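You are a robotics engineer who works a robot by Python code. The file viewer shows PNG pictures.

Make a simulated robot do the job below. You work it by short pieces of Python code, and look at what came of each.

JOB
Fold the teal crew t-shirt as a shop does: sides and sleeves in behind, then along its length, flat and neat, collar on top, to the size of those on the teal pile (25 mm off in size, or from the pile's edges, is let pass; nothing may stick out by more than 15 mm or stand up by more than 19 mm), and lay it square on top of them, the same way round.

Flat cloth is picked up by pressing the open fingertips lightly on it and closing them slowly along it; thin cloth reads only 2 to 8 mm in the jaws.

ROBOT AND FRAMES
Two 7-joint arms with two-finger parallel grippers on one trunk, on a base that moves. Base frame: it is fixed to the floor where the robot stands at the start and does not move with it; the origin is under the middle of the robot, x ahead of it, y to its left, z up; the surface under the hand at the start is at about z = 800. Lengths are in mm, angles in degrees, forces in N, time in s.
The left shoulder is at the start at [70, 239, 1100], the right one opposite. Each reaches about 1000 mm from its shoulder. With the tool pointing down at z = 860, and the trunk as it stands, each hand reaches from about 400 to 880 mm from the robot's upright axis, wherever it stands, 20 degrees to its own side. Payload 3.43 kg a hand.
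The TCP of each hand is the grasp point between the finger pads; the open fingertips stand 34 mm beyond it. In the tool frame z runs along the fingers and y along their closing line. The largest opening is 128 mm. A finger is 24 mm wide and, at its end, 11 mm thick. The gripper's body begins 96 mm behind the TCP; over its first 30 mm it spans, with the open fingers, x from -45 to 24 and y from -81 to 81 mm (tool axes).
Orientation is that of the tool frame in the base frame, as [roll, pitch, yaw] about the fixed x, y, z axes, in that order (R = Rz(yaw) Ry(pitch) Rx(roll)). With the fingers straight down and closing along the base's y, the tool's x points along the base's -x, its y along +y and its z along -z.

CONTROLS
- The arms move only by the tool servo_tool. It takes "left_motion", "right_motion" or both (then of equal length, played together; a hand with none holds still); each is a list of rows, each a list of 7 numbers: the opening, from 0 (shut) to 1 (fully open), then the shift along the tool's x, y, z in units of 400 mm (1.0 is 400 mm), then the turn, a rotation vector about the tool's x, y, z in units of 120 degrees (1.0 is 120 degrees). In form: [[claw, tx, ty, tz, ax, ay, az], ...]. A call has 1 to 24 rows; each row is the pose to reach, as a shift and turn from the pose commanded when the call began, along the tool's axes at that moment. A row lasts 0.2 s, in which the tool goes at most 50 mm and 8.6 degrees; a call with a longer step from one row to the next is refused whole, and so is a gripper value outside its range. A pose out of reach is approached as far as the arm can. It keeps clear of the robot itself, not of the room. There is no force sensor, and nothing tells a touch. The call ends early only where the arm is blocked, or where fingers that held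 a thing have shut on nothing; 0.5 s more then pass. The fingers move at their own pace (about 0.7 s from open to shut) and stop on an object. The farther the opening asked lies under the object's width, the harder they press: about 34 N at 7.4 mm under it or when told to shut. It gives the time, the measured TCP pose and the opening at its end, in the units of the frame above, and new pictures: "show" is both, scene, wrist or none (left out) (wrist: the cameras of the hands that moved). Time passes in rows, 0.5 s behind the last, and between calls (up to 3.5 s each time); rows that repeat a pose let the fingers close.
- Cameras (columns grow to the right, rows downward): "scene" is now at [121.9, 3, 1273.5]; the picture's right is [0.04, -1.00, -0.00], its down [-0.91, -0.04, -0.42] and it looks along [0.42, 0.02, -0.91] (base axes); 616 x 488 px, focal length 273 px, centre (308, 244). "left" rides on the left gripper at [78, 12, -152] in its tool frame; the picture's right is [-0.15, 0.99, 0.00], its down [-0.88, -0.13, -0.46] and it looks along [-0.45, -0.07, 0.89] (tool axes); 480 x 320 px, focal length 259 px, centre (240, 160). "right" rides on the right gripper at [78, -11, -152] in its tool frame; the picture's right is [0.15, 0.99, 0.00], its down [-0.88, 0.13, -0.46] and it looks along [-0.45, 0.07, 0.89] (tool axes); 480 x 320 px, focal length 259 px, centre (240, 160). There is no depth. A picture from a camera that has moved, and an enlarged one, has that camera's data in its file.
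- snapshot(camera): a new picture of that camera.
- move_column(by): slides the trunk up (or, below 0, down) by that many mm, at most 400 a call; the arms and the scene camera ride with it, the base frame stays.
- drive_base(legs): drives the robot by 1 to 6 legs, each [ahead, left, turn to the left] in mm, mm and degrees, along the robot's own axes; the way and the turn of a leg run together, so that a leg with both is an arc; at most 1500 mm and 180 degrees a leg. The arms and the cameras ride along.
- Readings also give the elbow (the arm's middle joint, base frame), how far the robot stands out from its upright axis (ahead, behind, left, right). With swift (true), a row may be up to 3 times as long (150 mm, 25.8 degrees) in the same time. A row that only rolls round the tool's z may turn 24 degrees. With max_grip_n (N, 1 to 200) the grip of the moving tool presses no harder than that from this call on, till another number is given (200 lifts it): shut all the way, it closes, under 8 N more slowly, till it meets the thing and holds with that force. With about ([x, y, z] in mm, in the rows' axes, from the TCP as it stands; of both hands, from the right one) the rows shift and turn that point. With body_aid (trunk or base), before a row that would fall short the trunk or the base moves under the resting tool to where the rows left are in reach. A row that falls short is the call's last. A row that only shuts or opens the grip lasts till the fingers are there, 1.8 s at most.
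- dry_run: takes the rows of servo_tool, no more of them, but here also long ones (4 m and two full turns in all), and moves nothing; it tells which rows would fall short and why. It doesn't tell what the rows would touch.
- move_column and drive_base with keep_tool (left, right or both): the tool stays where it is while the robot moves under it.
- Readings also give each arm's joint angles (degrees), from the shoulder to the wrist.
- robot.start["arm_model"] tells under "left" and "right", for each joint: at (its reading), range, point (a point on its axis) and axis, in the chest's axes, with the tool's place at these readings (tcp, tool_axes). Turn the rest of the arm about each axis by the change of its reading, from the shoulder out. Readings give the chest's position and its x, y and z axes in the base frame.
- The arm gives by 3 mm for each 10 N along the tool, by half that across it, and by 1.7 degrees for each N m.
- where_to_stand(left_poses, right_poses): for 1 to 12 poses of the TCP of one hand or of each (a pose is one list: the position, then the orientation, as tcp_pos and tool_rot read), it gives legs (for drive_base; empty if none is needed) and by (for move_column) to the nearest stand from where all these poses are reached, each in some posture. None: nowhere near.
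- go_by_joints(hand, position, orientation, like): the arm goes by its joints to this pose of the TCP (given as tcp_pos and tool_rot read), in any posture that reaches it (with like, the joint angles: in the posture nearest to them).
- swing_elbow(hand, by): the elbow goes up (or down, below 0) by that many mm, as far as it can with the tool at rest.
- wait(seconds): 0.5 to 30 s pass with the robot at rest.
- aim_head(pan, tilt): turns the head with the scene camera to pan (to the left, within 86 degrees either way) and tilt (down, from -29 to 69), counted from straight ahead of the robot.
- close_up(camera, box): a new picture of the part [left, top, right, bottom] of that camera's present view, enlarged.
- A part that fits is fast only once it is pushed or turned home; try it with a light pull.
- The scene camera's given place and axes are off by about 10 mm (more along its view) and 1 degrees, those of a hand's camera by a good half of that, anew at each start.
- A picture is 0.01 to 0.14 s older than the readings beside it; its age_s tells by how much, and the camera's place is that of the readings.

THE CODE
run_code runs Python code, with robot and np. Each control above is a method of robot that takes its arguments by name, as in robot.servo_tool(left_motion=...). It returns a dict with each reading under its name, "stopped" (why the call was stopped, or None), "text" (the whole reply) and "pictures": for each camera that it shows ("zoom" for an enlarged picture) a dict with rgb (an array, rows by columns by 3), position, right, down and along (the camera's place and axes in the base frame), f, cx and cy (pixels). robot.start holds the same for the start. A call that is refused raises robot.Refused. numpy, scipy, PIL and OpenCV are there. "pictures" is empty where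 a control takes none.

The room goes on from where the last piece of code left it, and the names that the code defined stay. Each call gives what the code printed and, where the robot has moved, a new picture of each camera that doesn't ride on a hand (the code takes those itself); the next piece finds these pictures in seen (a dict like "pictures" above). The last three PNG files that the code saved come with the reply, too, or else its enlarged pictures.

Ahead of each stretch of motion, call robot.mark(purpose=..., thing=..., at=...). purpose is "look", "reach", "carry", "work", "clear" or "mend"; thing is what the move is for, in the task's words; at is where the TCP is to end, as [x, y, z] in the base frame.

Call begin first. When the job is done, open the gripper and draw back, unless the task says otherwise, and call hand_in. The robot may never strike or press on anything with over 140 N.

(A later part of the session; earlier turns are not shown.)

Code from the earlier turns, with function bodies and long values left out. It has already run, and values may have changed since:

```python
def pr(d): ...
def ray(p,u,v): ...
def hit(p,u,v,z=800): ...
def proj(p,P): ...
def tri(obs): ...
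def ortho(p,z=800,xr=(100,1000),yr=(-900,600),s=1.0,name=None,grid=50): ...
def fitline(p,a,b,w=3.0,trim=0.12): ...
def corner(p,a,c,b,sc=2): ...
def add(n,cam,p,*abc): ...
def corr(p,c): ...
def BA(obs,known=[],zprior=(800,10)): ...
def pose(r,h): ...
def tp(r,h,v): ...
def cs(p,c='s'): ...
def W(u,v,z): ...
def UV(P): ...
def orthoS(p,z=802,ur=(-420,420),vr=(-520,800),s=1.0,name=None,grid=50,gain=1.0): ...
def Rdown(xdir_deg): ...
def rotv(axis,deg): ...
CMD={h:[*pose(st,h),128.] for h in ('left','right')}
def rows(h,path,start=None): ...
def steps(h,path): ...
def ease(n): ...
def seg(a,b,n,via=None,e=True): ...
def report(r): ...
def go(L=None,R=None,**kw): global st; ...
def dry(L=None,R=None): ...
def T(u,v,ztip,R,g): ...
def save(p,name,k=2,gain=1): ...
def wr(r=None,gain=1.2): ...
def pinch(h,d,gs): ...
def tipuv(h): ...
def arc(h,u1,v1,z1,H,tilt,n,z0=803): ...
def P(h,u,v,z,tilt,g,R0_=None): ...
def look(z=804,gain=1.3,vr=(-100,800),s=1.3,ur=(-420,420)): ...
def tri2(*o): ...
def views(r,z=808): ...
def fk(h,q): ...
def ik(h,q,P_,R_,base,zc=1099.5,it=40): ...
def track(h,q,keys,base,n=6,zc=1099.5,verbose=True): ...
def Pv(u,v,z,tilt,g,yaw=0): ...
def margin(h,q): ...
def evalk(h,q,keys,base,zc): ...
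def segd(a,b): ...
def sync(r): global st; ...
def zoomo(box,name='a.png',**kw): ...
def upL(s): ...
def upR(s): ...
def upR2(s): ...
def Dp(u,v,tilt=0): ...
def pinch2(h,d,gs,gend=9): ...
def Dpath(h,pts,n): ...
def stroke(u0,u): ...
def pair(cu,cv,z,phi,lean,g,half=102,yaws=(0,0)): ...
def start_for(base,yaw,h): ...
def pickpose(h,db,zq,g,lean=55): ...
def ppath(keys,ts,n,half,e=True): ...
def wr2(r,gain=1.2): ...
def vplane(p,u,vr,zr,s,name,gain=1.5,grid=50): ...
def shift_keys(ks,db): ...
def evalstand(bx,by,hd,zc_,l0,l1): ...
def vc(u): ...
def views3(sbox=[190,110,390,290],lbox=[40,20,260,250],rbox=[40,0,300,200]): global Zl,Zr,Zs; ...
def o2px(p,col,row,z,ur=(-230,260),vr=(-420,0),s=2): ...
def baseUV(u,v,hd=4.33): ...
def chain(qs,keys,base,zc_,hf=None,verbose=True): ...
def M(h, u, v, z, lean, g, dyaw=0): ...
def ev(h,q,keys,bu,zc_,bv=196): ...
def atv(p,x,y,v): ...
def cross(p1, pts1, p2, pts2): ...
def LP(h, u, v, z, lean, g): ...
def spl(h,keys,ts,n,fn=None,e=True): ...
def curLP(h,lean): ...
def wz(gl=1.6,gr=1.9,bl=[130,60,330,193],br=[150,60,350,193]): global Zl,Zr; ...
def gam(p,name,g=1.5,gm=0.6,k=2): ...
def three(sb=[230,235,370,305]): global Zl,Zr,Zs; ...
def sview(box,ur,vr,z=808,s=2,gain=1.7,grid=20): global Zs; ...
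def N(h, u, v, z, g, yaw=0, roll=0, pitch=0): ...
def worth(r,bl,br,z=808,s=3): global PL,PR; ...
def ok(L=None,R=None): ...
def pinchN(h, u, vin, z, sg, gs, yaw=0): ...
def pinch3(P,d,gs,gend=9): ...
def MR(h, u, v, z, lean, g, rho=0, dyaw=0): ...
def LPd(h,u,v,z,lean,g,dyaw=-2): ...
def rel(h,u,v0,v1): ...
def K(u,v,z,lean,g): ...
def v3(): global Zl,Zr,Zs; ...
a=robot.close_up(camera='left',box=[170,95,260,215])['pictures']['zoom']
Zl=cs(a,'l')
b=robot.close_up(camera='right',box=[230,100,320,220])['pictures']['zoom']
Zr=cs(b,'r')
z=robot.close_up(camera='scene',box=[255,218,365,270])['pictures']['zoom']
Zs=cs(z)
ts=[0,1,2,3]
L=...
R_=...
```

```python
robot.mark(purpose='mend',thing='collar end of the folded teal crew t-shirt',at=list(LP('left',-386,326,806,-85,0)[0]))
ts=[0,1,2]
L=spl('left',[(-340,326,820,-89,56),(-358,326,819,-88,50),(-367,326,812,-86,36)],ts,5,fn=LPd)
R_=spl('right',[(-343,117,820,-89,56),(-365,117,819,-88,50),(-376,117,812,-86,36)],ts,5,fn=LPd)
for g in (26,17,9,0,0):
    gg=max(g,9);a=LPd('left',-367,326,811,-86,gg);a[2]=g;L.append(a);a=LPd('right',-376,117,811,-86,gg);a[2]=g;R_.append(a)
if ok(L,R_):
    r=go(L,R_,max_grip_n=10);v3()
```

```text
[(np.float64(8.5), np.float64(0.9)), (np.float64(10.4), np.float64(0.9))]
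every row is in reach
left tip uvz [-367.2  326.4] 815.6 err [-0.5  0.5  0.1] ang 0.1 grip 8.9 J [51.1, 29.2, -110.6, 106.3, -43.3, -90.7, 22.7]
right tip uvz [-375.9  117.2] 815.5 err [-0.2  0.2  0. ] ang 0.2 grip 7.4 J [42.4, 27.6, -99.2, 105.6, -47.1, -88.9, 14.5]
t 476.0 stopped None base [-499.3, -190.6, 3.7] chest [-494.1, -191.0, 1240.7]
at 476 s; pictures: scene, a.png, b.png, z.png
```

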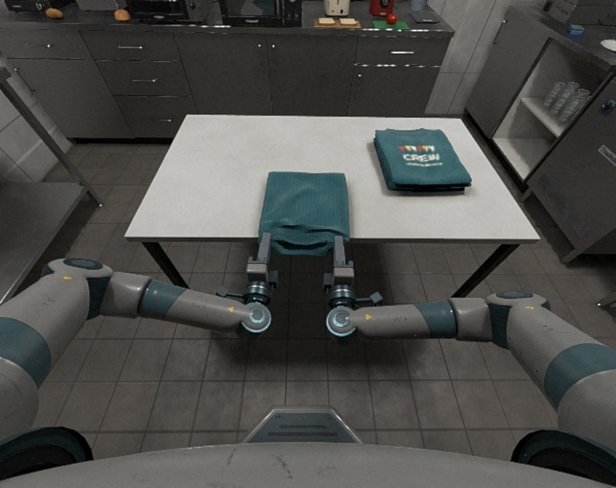

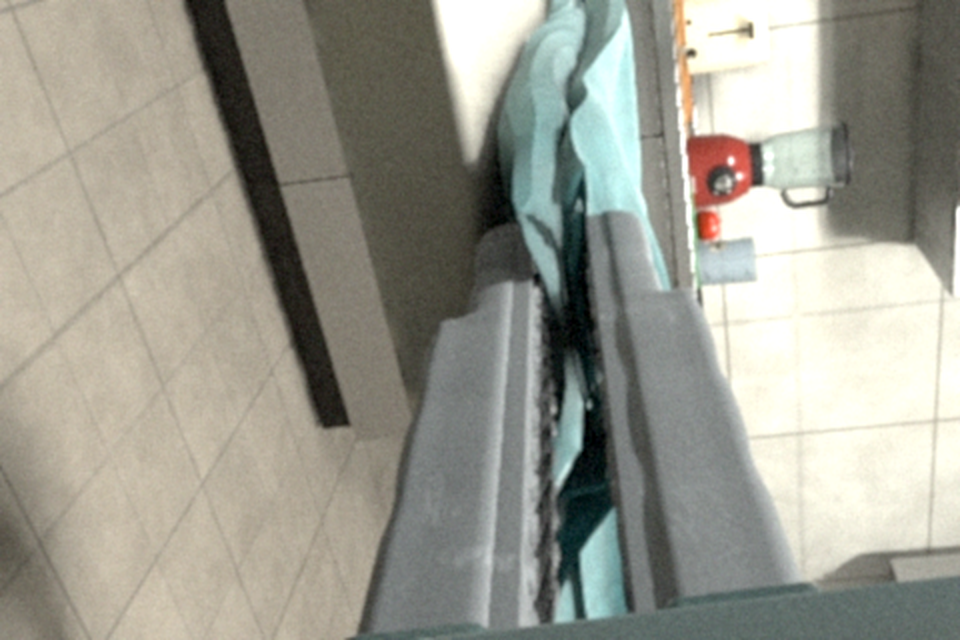

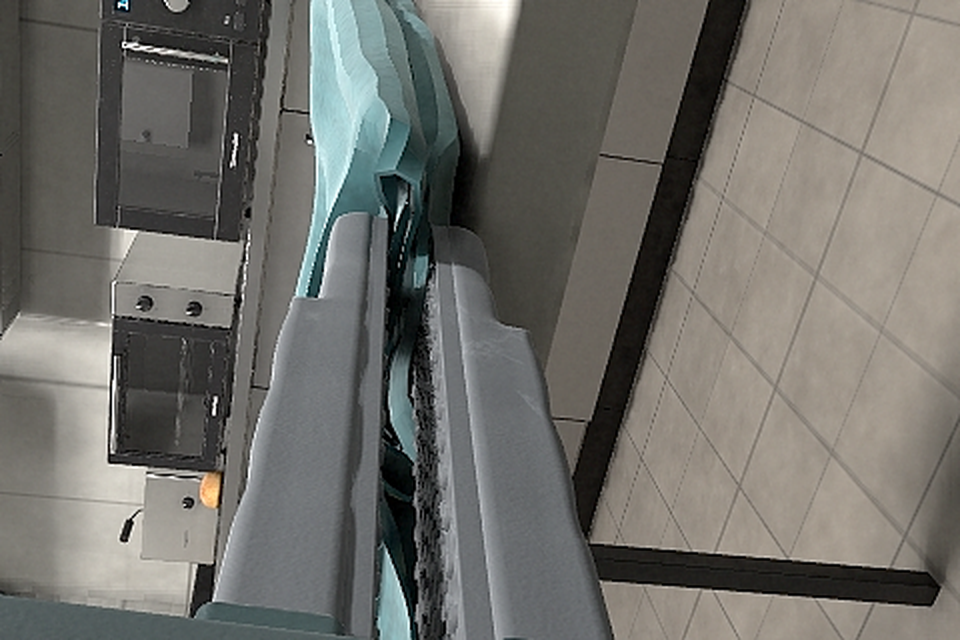

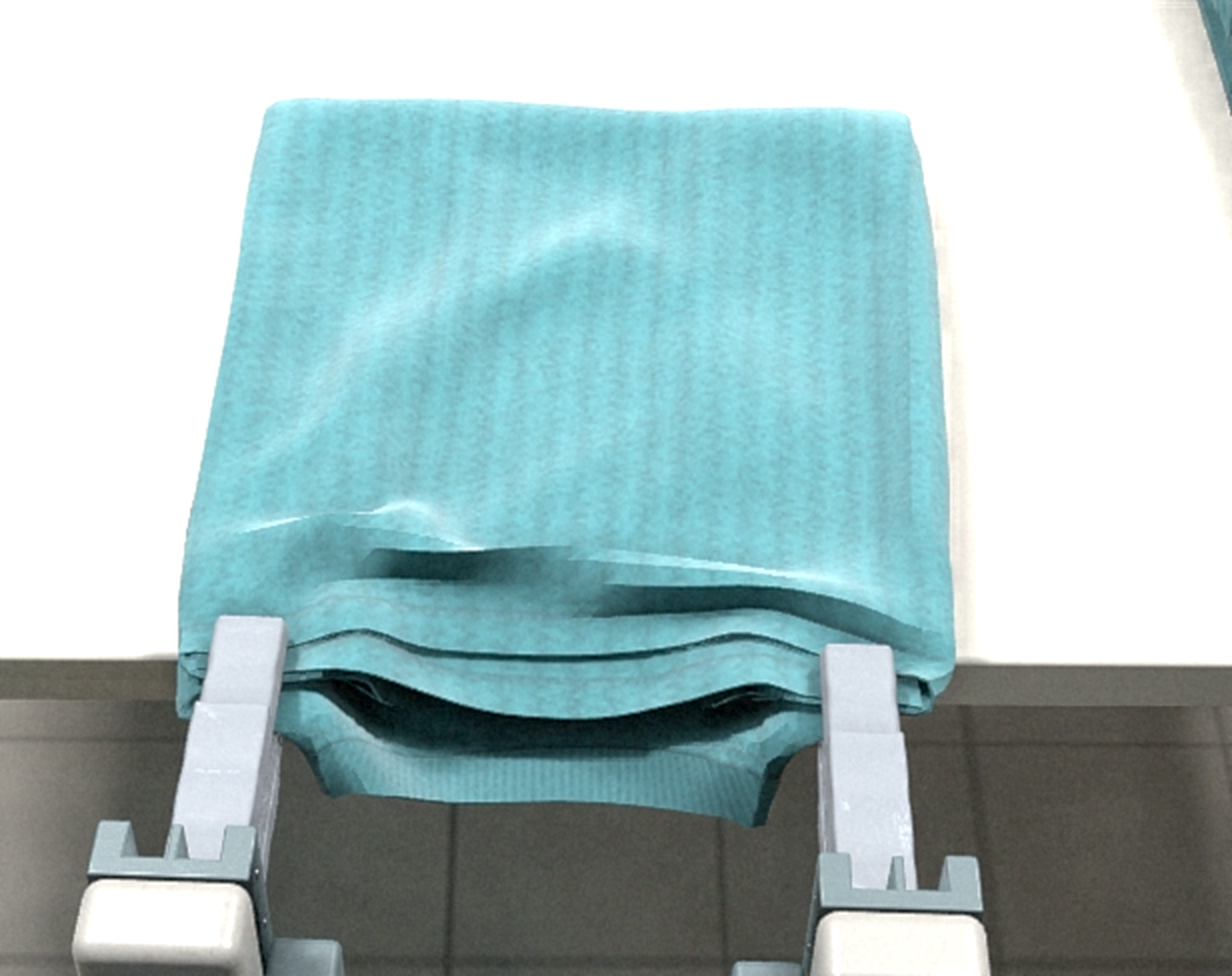

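```python
def LPc(h,u,v,z,lean,g,dyaw=-2,gg=9):
    a=LPd(h,u,v,z,lean,max(g,gg),dyaw);a[2]=g;return a
L=spl('left',[(-367,326,811,-86,0),(-380,331,806,-86,0),(-394,334,803,-86,0)],[0,1,2],6,fn=LPc)
R_=spl('right',[(-376,117,811,-86,0),(-388,116,806,-86,0),(-400,115,803,-86,0)],[0,1,2],6,fn=LPc)
if ok(L,R_):
    r=go(L,R_,max_grip_n=10);v3()
    orthoS(Zs,z=812,ur=(-480,-60),vr=(40,400),s=2.4,name='b.png',gain=1.6,grid=20)
```

```text
[(np.float64(6.5), np.float64(0.0)), (np.float64(5.7), np.float64(0.0))]
every row is in reach
left tip uvz [-393.8  333.7] 808.1 err [-0.1 -0.3  0.6] ang 0.1 grip 8.9 J [49.5, 30.0, -112.4, 108.4, -45.6, -93.4, 22.8]
right tip uvz [-399.7  115.5] 808.0 err [-0.1  0.4  0.5] ang 0.3 grip 7.4 J [40.9, 28.0, -100.8, 107.1, -49.1, -91.1, 14.7]
t 477.6 stopped None base [-499.3, -190.6, 3.7] chest [-494.3, -191.0, 1240.6]
at 478 s; pictures: scene, a.png, z.png, b.png
```

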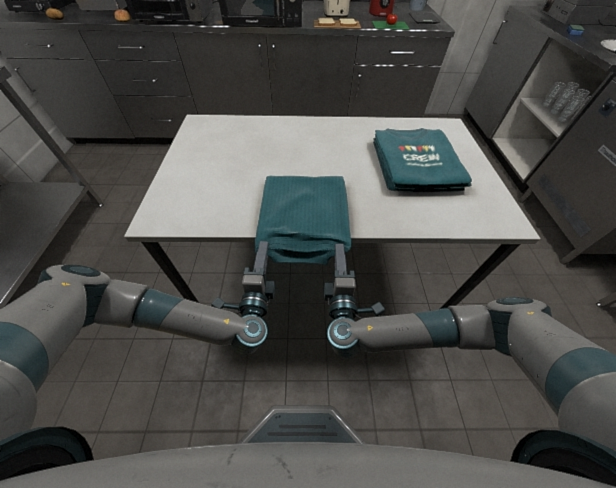

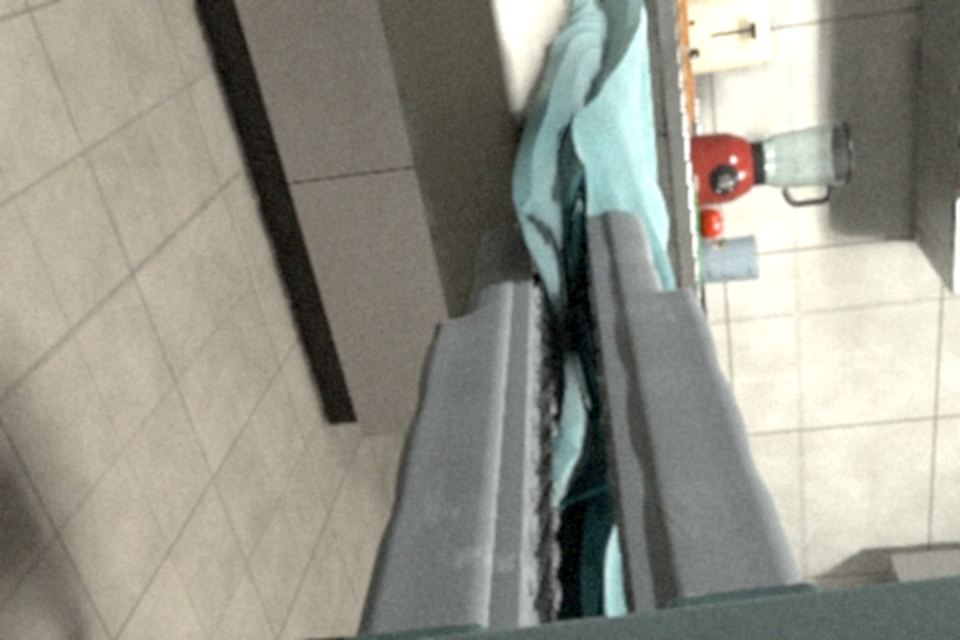

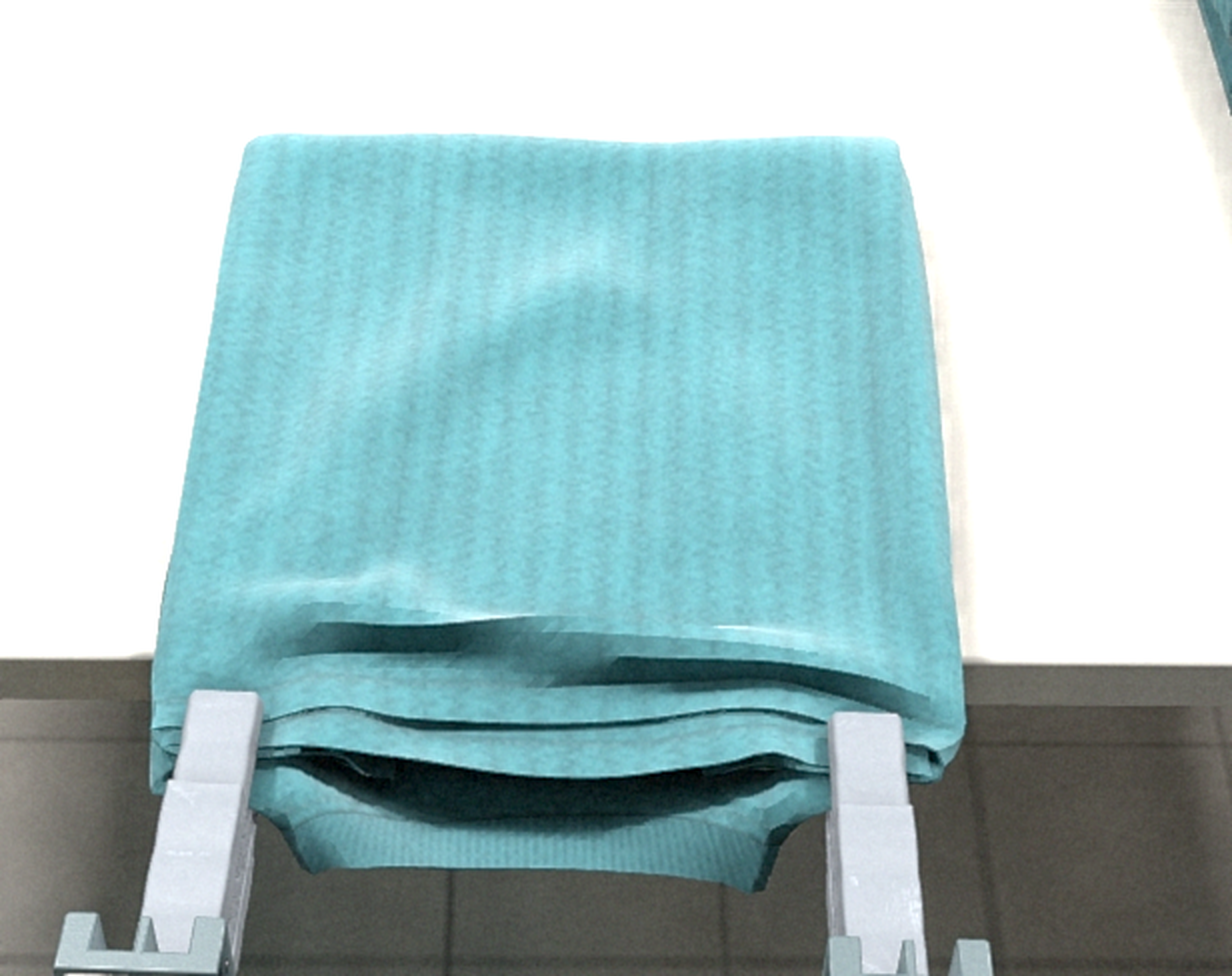

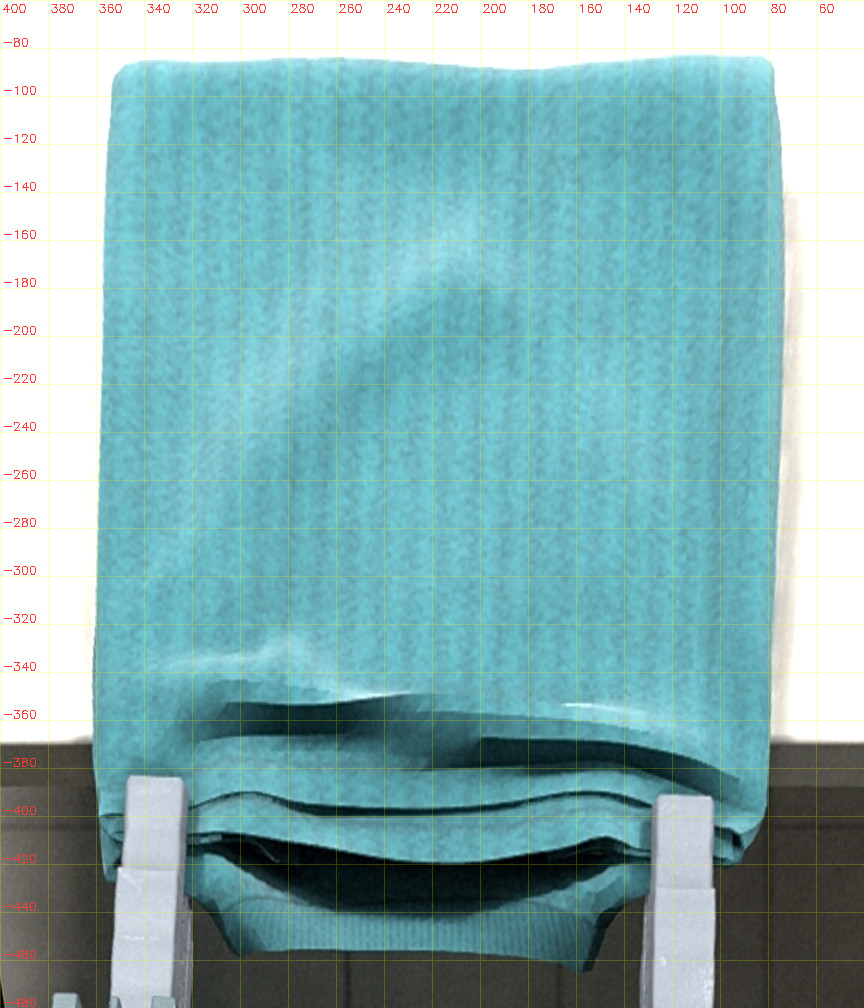

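```python
robot.mark(purpose='mend',thing='hem of the teal crew t-shirt',at=list(LP('left',-440,334,797,-86,40)[0]))
L=spl('left',[(-394,334,803,-86,0),(-381,334,803,-86,0)],[0,1],4,fn=LPc)
R_=spl('right',[(-400,115,803,-86,0),(-387,115,803,-86,0)],[0,1],4,fn=LPc)
L+=[LPc('left',-381,334,802,-86,g) for g in (20,34)];R_+=[LPc('right',-387,115,802,-86,g) for g in (20,34)]
L+=spl('left',[(-381,334,802,-86,34),(-405,334,797,-86,44),(-445,335,797,-86,48)],[0,1,2],6,fn=LPc)
R_+=spl('right',[(-387,115,802,-86,34),(-411,114,797,-86,44),(-450,111,797,-86,48)],[0,1,2],6,fn=LPc)
if ok(L,R_):
    r=go(L,R_);v3()
```

```text
[(np.float64(15.4), np.float64(0.0)), (np.float64(15.1), np.float64(0.0))]
every row is in reach
left tip uvz [-443.5  335.1] 821.2 err [-0.2  0.2  0.2] ang 0.2 grip 47.4 J [47.4, 31.0, -114.4, 115.4, -49.3, -99.6, 19.2]
right tip uvz [-448.2  110.7] 820.9 err [ 0.1 -0.4 -0.1] ang 0.3 grip 48.1 J [38.1, 29.7, -102.2, 114.1, -53.0, -96.1, 11.2]
t 480.7 stopped None base [-499.3, -190.6, 3.7] chest [-494.6, -191.1, 1240.2]
at 482 s; pictures: scene, a.png, b.png, z.png
```

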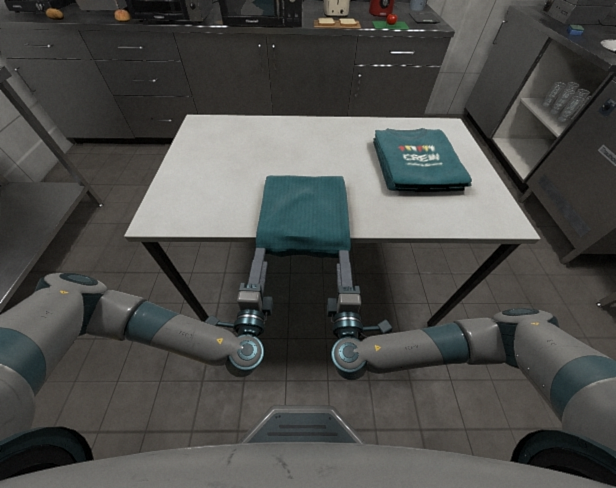

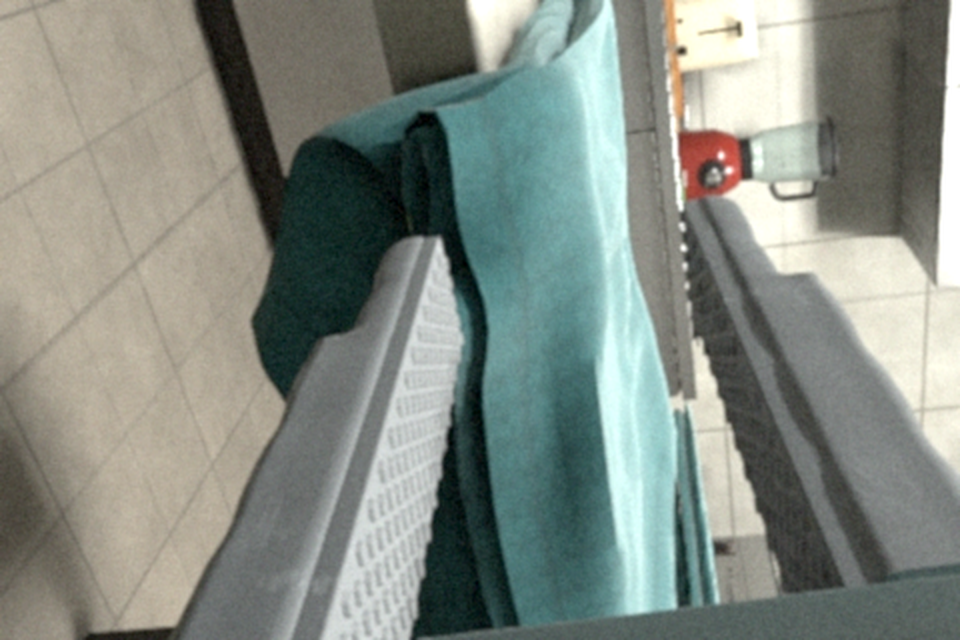

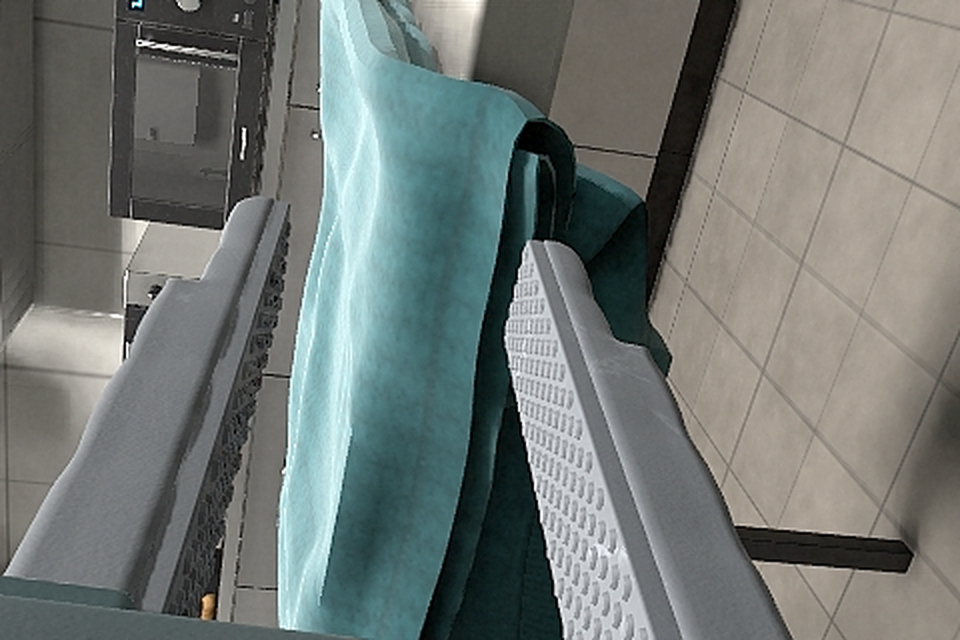

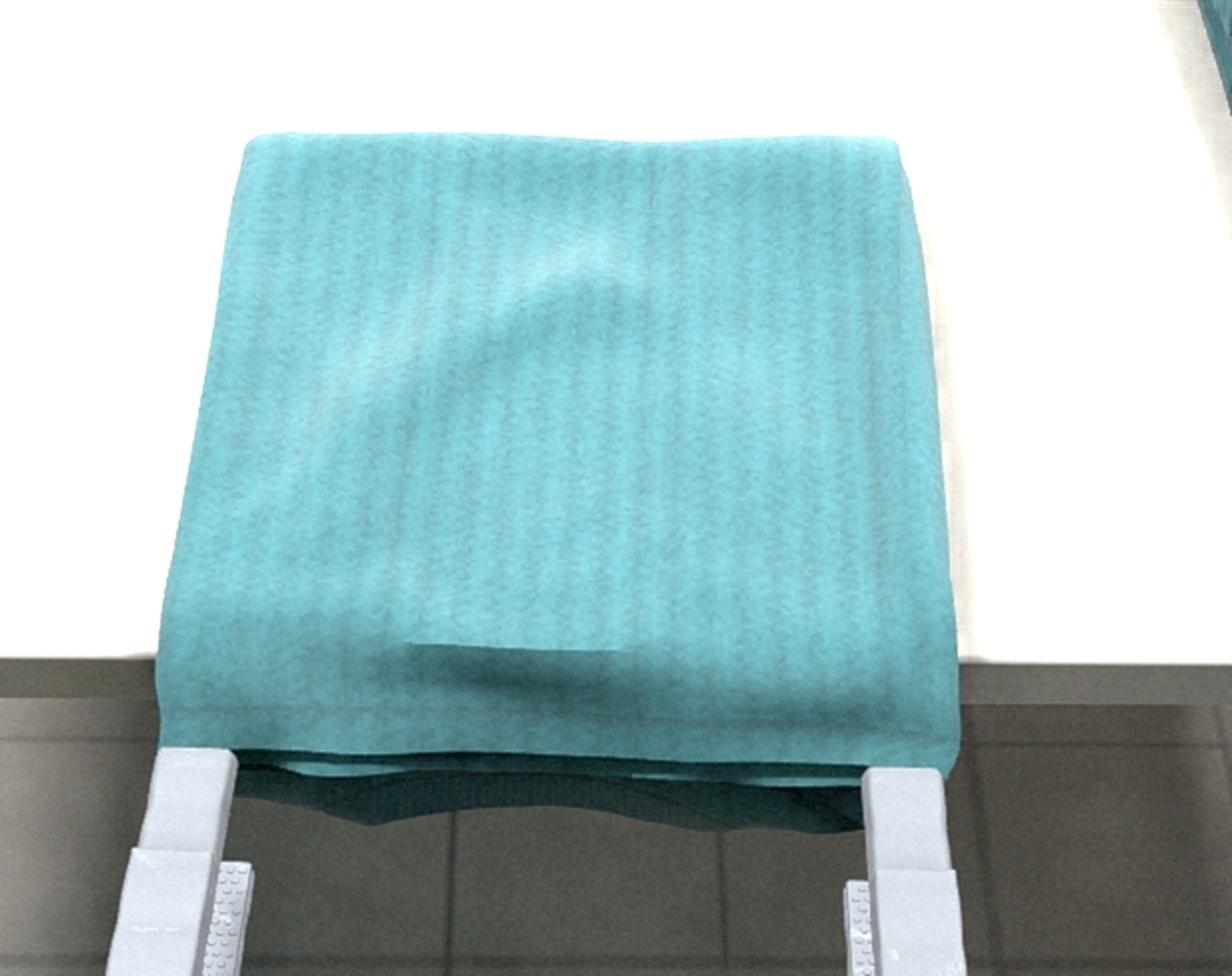

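```python
print('hem L');cross(Zl,[(440,113),(455,200),(483,300),(490,480)],Zs,[(130,748),(240,752),(330,757),(500,754),(650,760)])
print('hem R');cross(Zr,[(522,128),(503,200),(480,330),(462,470)],Zs,[(980,775),(860,768),(750,765),(650,760),(500,754)])
print('sh L');cross(Zl,[(305,142),(280,220),(253,322),(275,385)],Zs,[(150,780),(240,797),(310,808),(372,825),(450,808),(540,806)])
print('sh R');cross(Zr,[(645,205),(648,300),(672,360)],Zs,[(940,825),(860,828),(830,833),(780,826),(720,831),(620,812)])
a=robot.close_up(camera='left',box=[150,60,260,170])['pictures']['zoom'];gam(a,'a.png',2.6,0.6);Za=cs(a,'l')
b=robot.close_up(camera='right',box=[240,70,340,180])['pictures']['zoom'];gam(b,'b.png',2.8,0.6);Zb=cs(b,'r')
for q,v in [((440,113),355),((403,160),352),((410,230),338),((305,142),350)]: print('L',q,atv(Zl,*q,v))
for q,v in [((522,128),88),((575,170),95),((570,240),110),((645,205),105)]: print('R',q,atv(Zr,*q,v))
```

```text
hem L
    (array([-394.2,  358. ]), np.float64(791.9)) 0.0
    (array([-394.4,  336.1]), np.float64(791.1)) 0.5
    (array([-397.9,  309.8]), np.float64(793.7)) 0.0
    (array([-388.7,  246.2]), np.float64(782.5)) 0.6
hem R
    (array([-402.4,   86.9]), np.float64(791.6)) 0.0
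    (array([-401.6,  106. ]), np.float64(792.3)) 0.5
    (array([-399.2,  143.8]), np.float64(790.7)) 0.5
    (array([-392.9,  193.4]), np.float64(785.6)) 0.4
sh L
    (array([-383.7,  352.9]), np.float64(753.6)) 0.0
    (array([-378.1,  331.4]), np.float64(738.6)) 0.3
    (array([-372.8,  299.7]), np.float64(719.0)) 0.1
    (array([-371.9,  277.4]), np.float64(718.8)) 0.0
sh R
    (array([-400. ,  102.7]), np.float64(754.6)) 0.3
    (array([-393.8,  131.2]), np.float64(744.1)) 0.1
    (array([-382.2,  154. ]), np.float64(726.5)) 0.1
L (440, 113) (array([-381.9,  355. ]), np.float64(789.2))
L (403, 160) (array([-408.6,  352. ]), np.float64(784.2))
L (410, 230) (array([-416.8,  338. ]), np.float64(784.2))
L (305, 142) (array([-372.2,  350. ]), np.float64(749.5))
R (522, 128) (array([-397.3,   88. ]), np.float64(790.4))
R (575, 170) (array([-404.3,   95. ]), np.float64(776.5))
R (570, 240) (array([-414.6,  110. ]), np.float64(776.6))
R (645, 205) (array([-391.4,  105. ]), np.float64(751.4))
at 482 s; pictures: a.png, b.png
```

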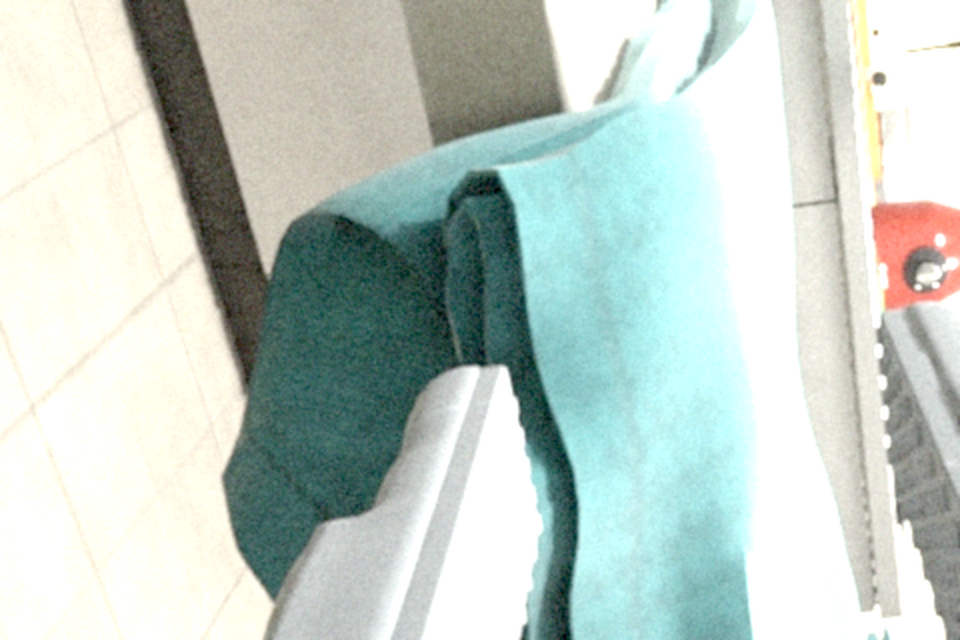

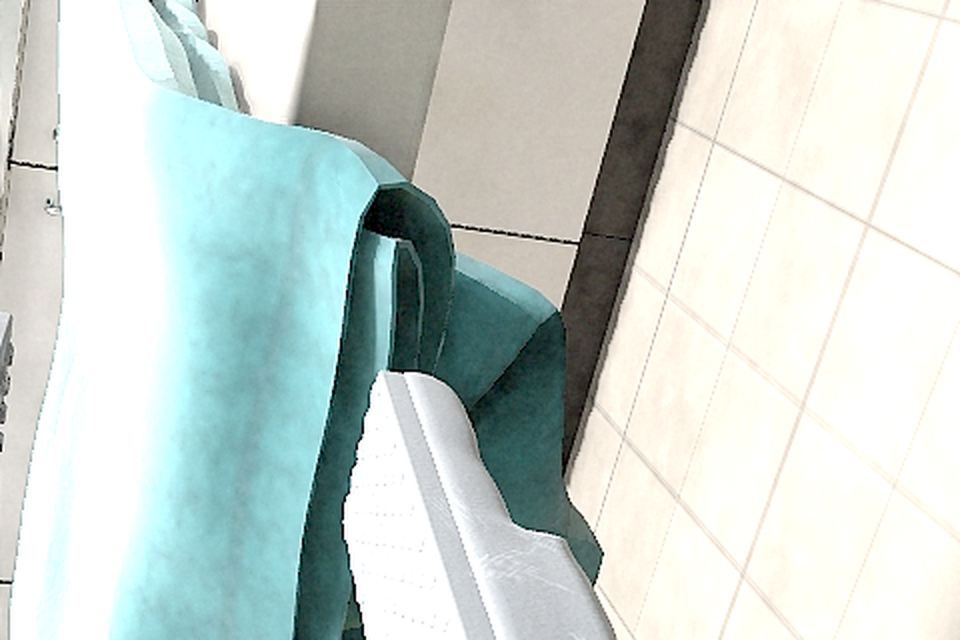

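```python
robot.mark(purpose='reach',thing='collar end of the folded teal crew t-shirt',at=list(LP('left',-361,335,810,-28,10)[0]))
L=spl('left',[(-445,335,797,-86,48),(-448,335,745,-81,100),(-410,335,713,-78,126),(-313,335,711,-78,126)],[0,1.2,2.3,4],12,fn=LPd)
R_=spl('right',[(-450,111,797,-86,48),(-453,114,757,-81,90),(-425,117,731,-78,112),(-343,117,729,-78,112)],[0,1.2,2.3,4],12,fn=LPd)
def v3(lb=[100,50,340,230],rb=[140,60,380,240],sb=[240,160,380,275],g=1.5):
    global Zl,Zr,Zs
    a=robot.close_up(camera='left',box=lb)['pictures']['zoom'];gam(a,'a.png',g,0.7);Zl=cs(a,'l')
    b=robot.close_up(camera='right',box=rb)['pictures']['zoom'];gam(b,'b.png',g,0.7);Zr=cs(b,'r')
    z=robot.close_up(camera='scene',box=sb)['pictures']['zoom'];gam(z,'z.png',1.7,0.8);Zs=cs(z)
if ok(L,R_):
    r=go(L,R_);v3()
```

```text
[(np.float64(22.9), np.float64(1.5)), (np.float64(18.3), np.float64(1.5))]
every row is in reach
left tip uvz [-300.1  334.7] 773.6 err [-0.2 -0.4  1. ] ang 0.2 grip 126.2 J [53.9, 28.1, -107.8, 96.5, -32.7, -77.7, 25.3]
right tip uvz [-331.7  116.7] 784.0 err [-0.3 -0.3  0.3] ang 0.1 grip 112.1 J [45.0, 26.6, -96.5, 100.3, -36.1, -81.5, 14.5]
t 485.3 stopped None base [-499.3, -190.6, 3.7] chest [-493.6, -191.0, 1241.0]
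at 485 s; pictures: scene, a.png, b.png, z.png
```

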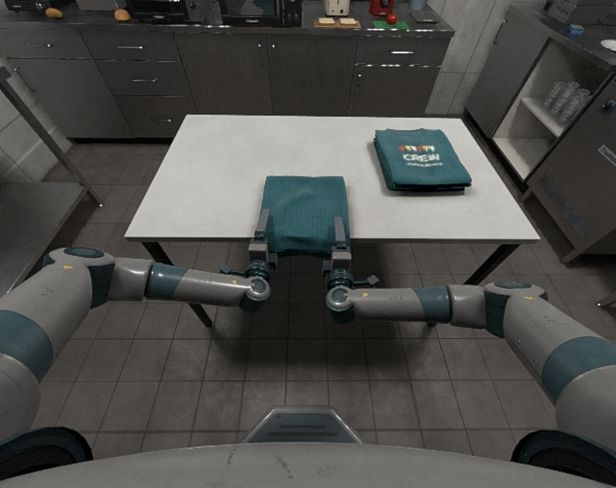

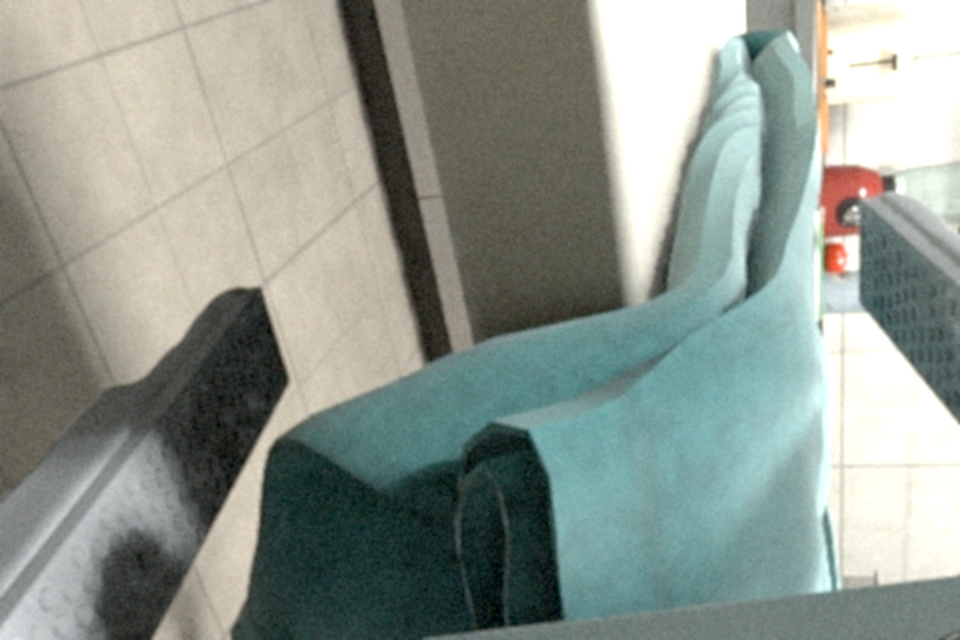

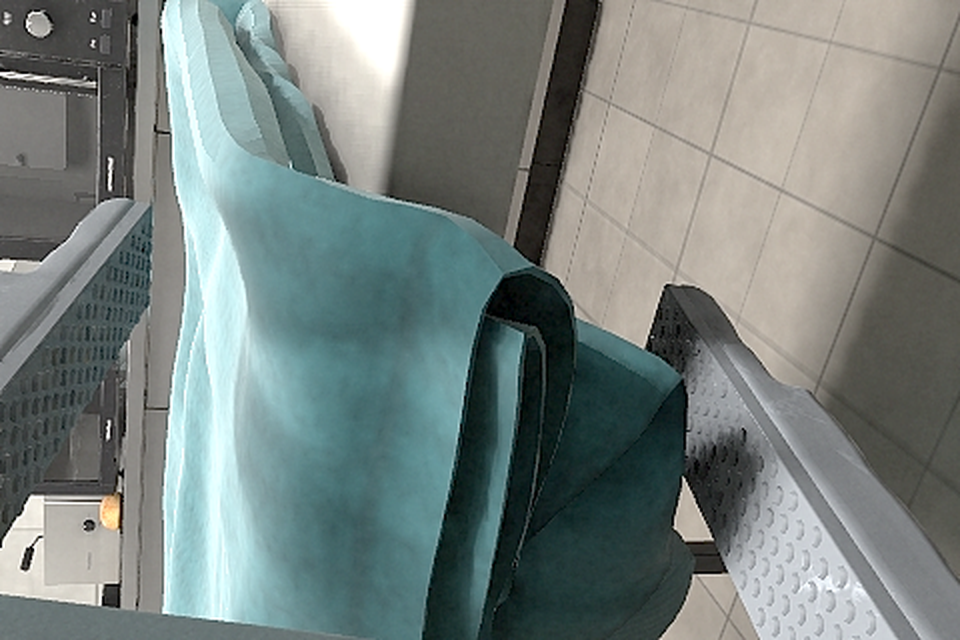

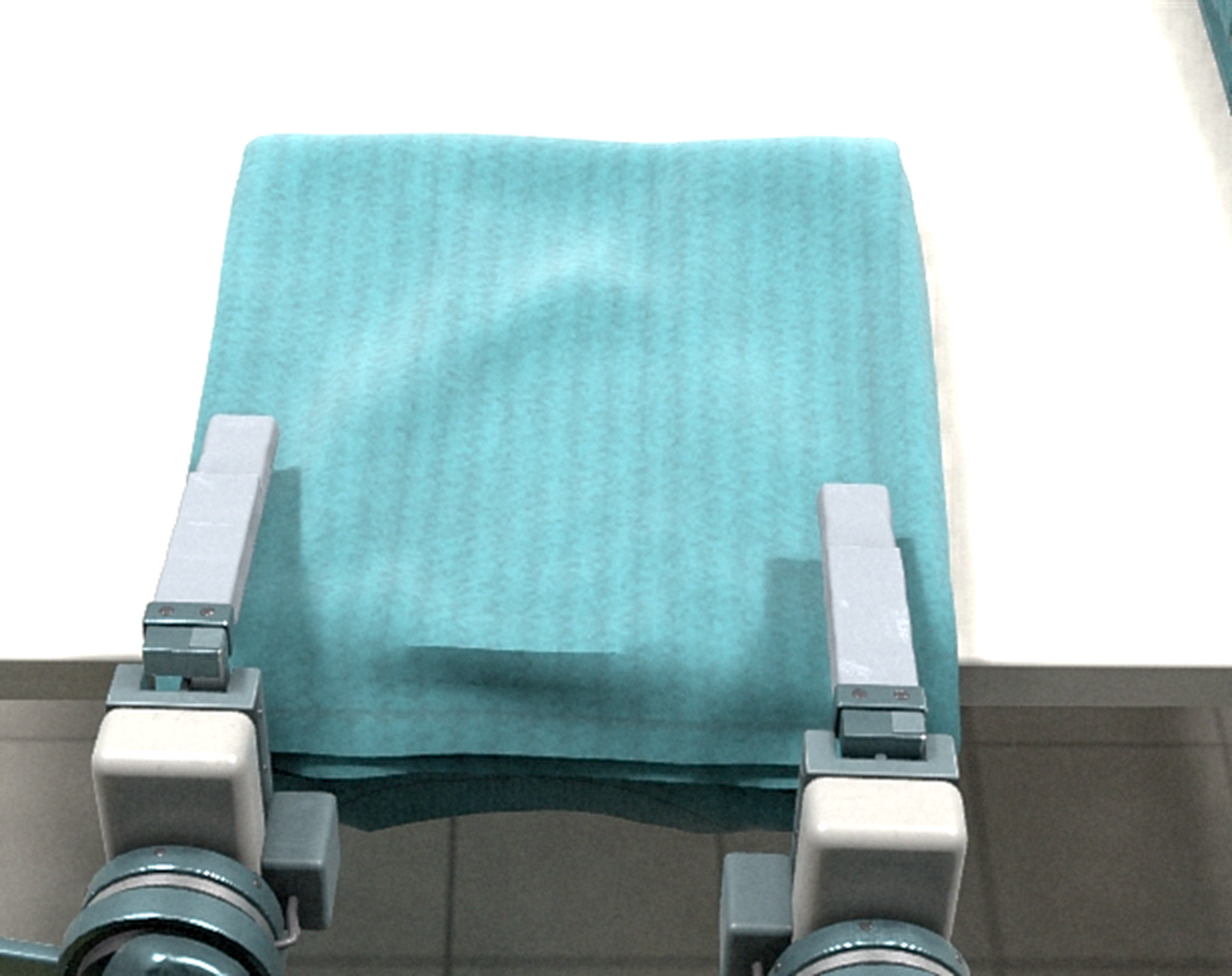

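```python
def proj(p,P):
    d=P-np.array(p['position']);zc=d@np.array(p['along'])
    return (2*(p['cx']+p['f']*(d@np.array(p['right']))/zc)).round(),(2*(p['cy']+p['f']*(d@np.array(p['down']))/zc)).round()
for P in [(-383.7,352.9,753.6),(-378.1,331.4,738.6),(-372.8,299.7,719),(-394.2,358,791.9)]: print('L',P,proj(Zl,W(*P)))
for P in [(-400,102.7,754.6),(-393.8,131.2,744.1),(-382.2,154,726.5),(-402.4,86.9,791.6)]: print('R',P,proj(Zr,W(*P)))
for q in [(272,445),(262,510),(258,580),(240,615)]: print('L',q,[atv(Zl,*q,v) for v in (350,335,320)])
for q in [(685,378),(684,450),(673,527)]: print('R',q,[atv(Zr,*q,v) for v in (103,117,130)])
```

```text
L (-383.7, 352.9, 753.6) (np.float64(280.0), np.float64(436.0))
L (-378.1, 331.4, 738.6) (np.float64(250.0), np.float64(534.0))
L (-372.8, 299.7, 719) (np.float64(222.0), np.float64(652.0))
L (-394.2, 358, 791.9) (np.float64(532.0), np.float64(444.0))
R (-400, 102.7, 754.6) (np.float64(687.0), np.float64(389.0))
R (-393.8, 131.2, 744.1) (np.float64(678.0), np.float64(513.0))
R (-382.2, 154, 726.5) (np.float64(697.0), np.float64(571.0))
R (-402.4, 86.9, 791.6) (np.float64(492.0), np.float64(289.0))
L (272, 445) [(array([-381.4,  350. ]), np.float64(750.3)), (array([-358.6,  335. ]), np.float64(733.7)), (array([-335.7,  320. ]), np.float64(717.1))]
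L (262, 510) [(array([-396.,  350.]), np.float64(756.3)), (array([-376.7,  335. ]), np.float64(741.1)), (array([-357.3,  320. ]), np.float64(726.0))]
L (258, 580) [(array([-408.6,  350. ]), np.float64(762.3)), (array([-392.2,  335. ]), np.float64(748.6)), (array([-375.9,  320. ]), np.float64(734.9))]
L (240, 615) [(array([-414.,  350.]), np.float64(763.0)), (array([-398.9,  335. ]), np.float64(749.5)), (array([-383.9,  320. ]), np.float64(735.9))]
R (685, 378) [(array([-395.3,  103. ]), np.float64(752.3)), (array([-367.,  117.]), np.float64(732.8)), (array([-340.6,  130. ]), np.float64(714.7))]
R (684, 450) [(array([-418.1,  103. ]), np.float64(764.6)), (array([-395.1,  117. ]), np.float64(748.0)), (array([-373.7,  130. ]), np.float64(732.6))]
R (673, 527) [(array([-435.9,  103. ]), np.float64(775.6)), (array([-417.,  117.]), np.float64(761.5)), (array([-399.5,  130. ]), np.float64(748.5))]
at 485 s; pictures: none, as the robot has not moved
```

```python
def EP(h,eu,v,ez,lean,g,depth):
    a=np.radians(-lean);return LPd(h,eu+depth*np.sin(a),v,ez-depth*np.cos(a),lean,g)
ts=[0,0.9,1.7,2.7,3.7,4.7]
kl=[(-377.6,335,724.7,-78,126,66),(-380,335,737,-78,124,66),(-393,335,744,-76,120,66),(-409,335,758,-72,112,66),(-422,335,778,-69,100,66),(-428,335,802,-69,84,66)]
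kr=[(-394.8,117,740,-78,112,53),(-396,117,750,-78,110,53),(-401,117,755,-76,106,53),(-408,117,764,-72,102,53),(-415,117,780,-69,96,53),(-419,117,802,-69,82,53)]
L=spl('left',kl,ts,13,fn=EP);R_=spl('right',kr,ts,13,fn=EP)
for P in L+R_:
    p,R,g=P;lo=p+34*R[:,2];n=R[:,1]*np.sign(R[2,1]);a=lo-n*g/2;b=lo+n*g/2
    print(UV(a).round()[0],round(a[2]),'|',UV(b).round()[0],round(b[2]),end='   ')
if ok(L,R_):
    r=go(L,R_);v3([120,50,340,240],[140,60,360,250])
```

```text
-313.0 714 | -287.0 837   -314.0 717 | -288.0 840   -315.0 722 | -289.0 843   -318.0 725 | -292.0 845   -327.0 727 | -299.0 845   -336.0 731 | -305.0 844   -345.0 736 | -310.0 844   -352.0 743 | -316.0 845   -359.0 751 | -322.0 846   -362.0 760 | -328.0 850   -365.0 768 | -332.0 853   -366.0 774 | -335.0 855   -366.0 778 | -336.0 857   -343.0 731 | -320.0 841   -343.0 734 | -320.0 843   -344.0 738 | -321.0 846   -345.0 740 | -322.0 847   -349.0 742 | -324.0 845   -353.0 744 | -325.0 845   -357.0 747 | -326.0 844   -361.0 752 | -328.0 846   -365.0 758 | -330.0 849   -367.0 766 | -333.0 853   -368.0 773 | -336.0 856   -369.0 779 | -339.0 858   -370.0 783 | -340.0 860   [(np.float64(8.1), np.float64(2.1)), (np.float64(6.4), np.float64(2.1))]
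every row is in reach
left tip uvz [-351.5  335.4] 817.9 err [-0.1  0.5  0.4] ang 0.1 grip 87.3 J [58.3, 32.7, -106.9, 114.5, -19.9, -84.7, 16.1]
right tip uvz [-354.9  117.1] 821.9 err [-0.1  0.1  0.6] ang 0.1 grip 82.5 J [48.6, 29.4, -93.8, 113.2, -22.4, -86.7, 5.8]
t 488.6 stopped None base [-499.3, -190.6, 3.7] chest [-493.8, -191.0, 1240.1]
at 489 s; pictures: scene, a.png, b.png, z.png
```

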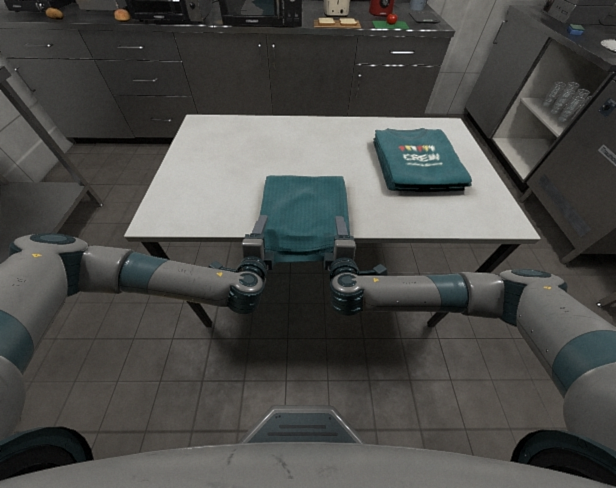

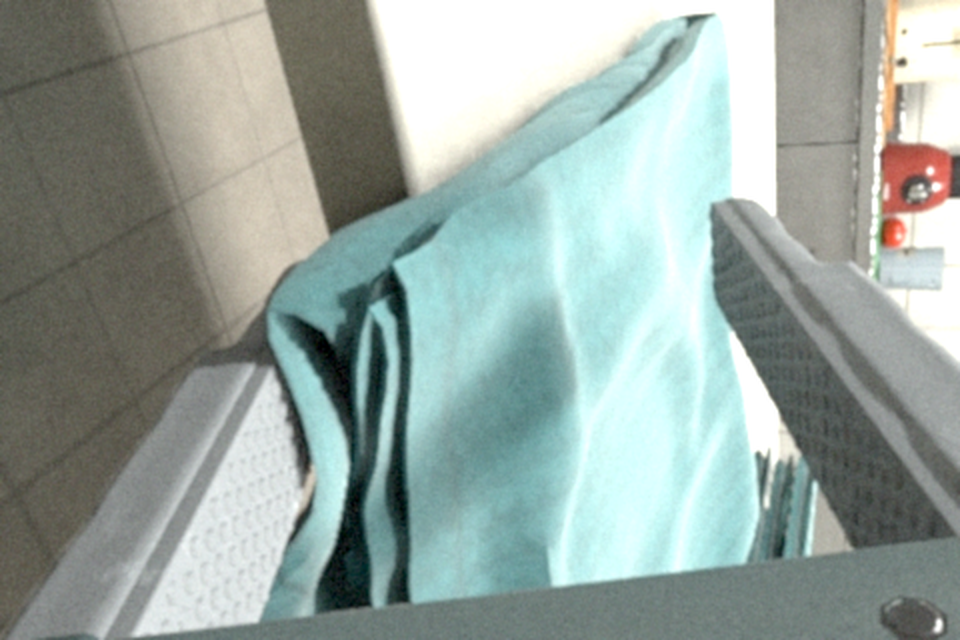

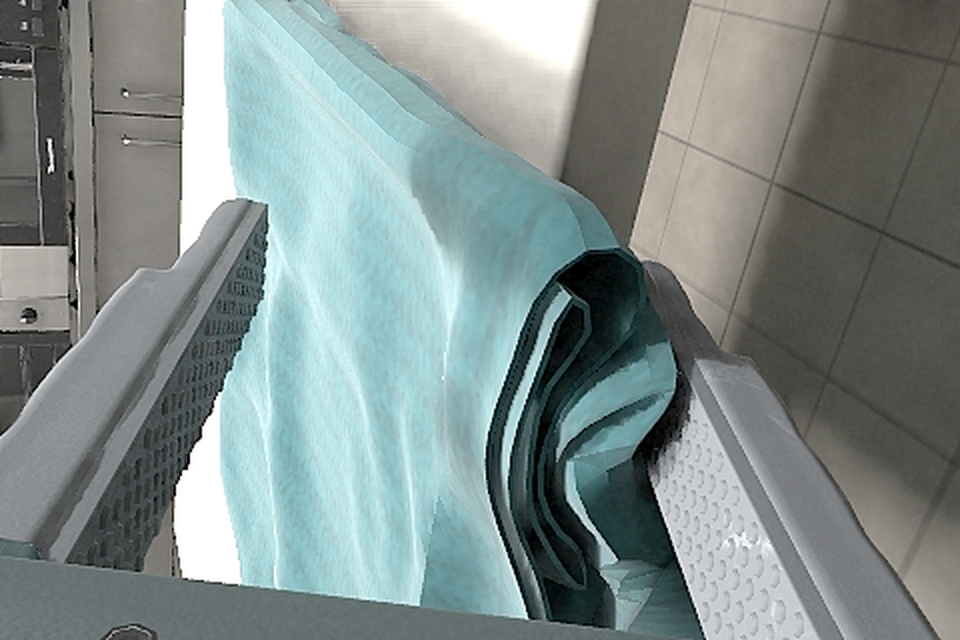

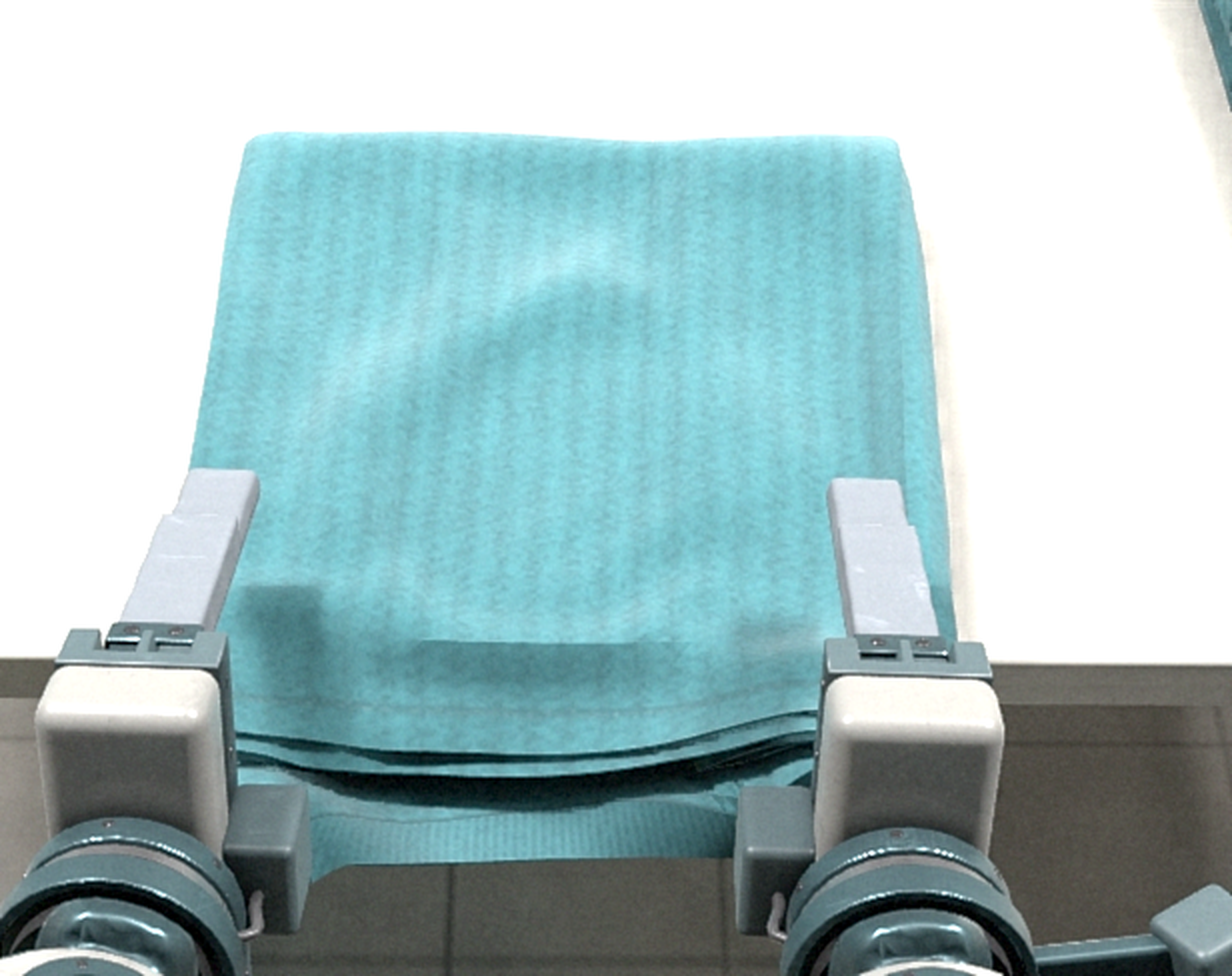

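```python
b=robot.close_up(camera='right',box=[250,120,390,270])['pictures']['zoom'];gam(b,'b.png',2.0,0.6);Zr=cs(b,'r')
a=robot.close_up(camera='left',box=[110,110,250,260])['pictures']['zoom'];gam(a,'a.png',1.6,0.7);Zl=cs(a,'l')
def onpad(p,x,y,h):
    # where a pixel's ray meets the lower pad's plane: depth from tip, v
    P,R,g=CMD[h];n=R[:,1]*np.sign(R[2,1]);tip=P+34*R[:,2]-n*g/2
    o,d=ray(p,x/2,y/2);X=o+d*((tip-o)@n)/(d@n);return round(-(X-tip)@R[:,2],1),UV(X).round(1),round(X[2],1)
z=robot.close_up(camera='scene',box=[255,225,365,275])['pictures']['zoom'];gam(z,'z.png',2.0,0.7);Zs=cs(z)
```

```text
at 489 s; pictures: b.png, a.png, z.png
```

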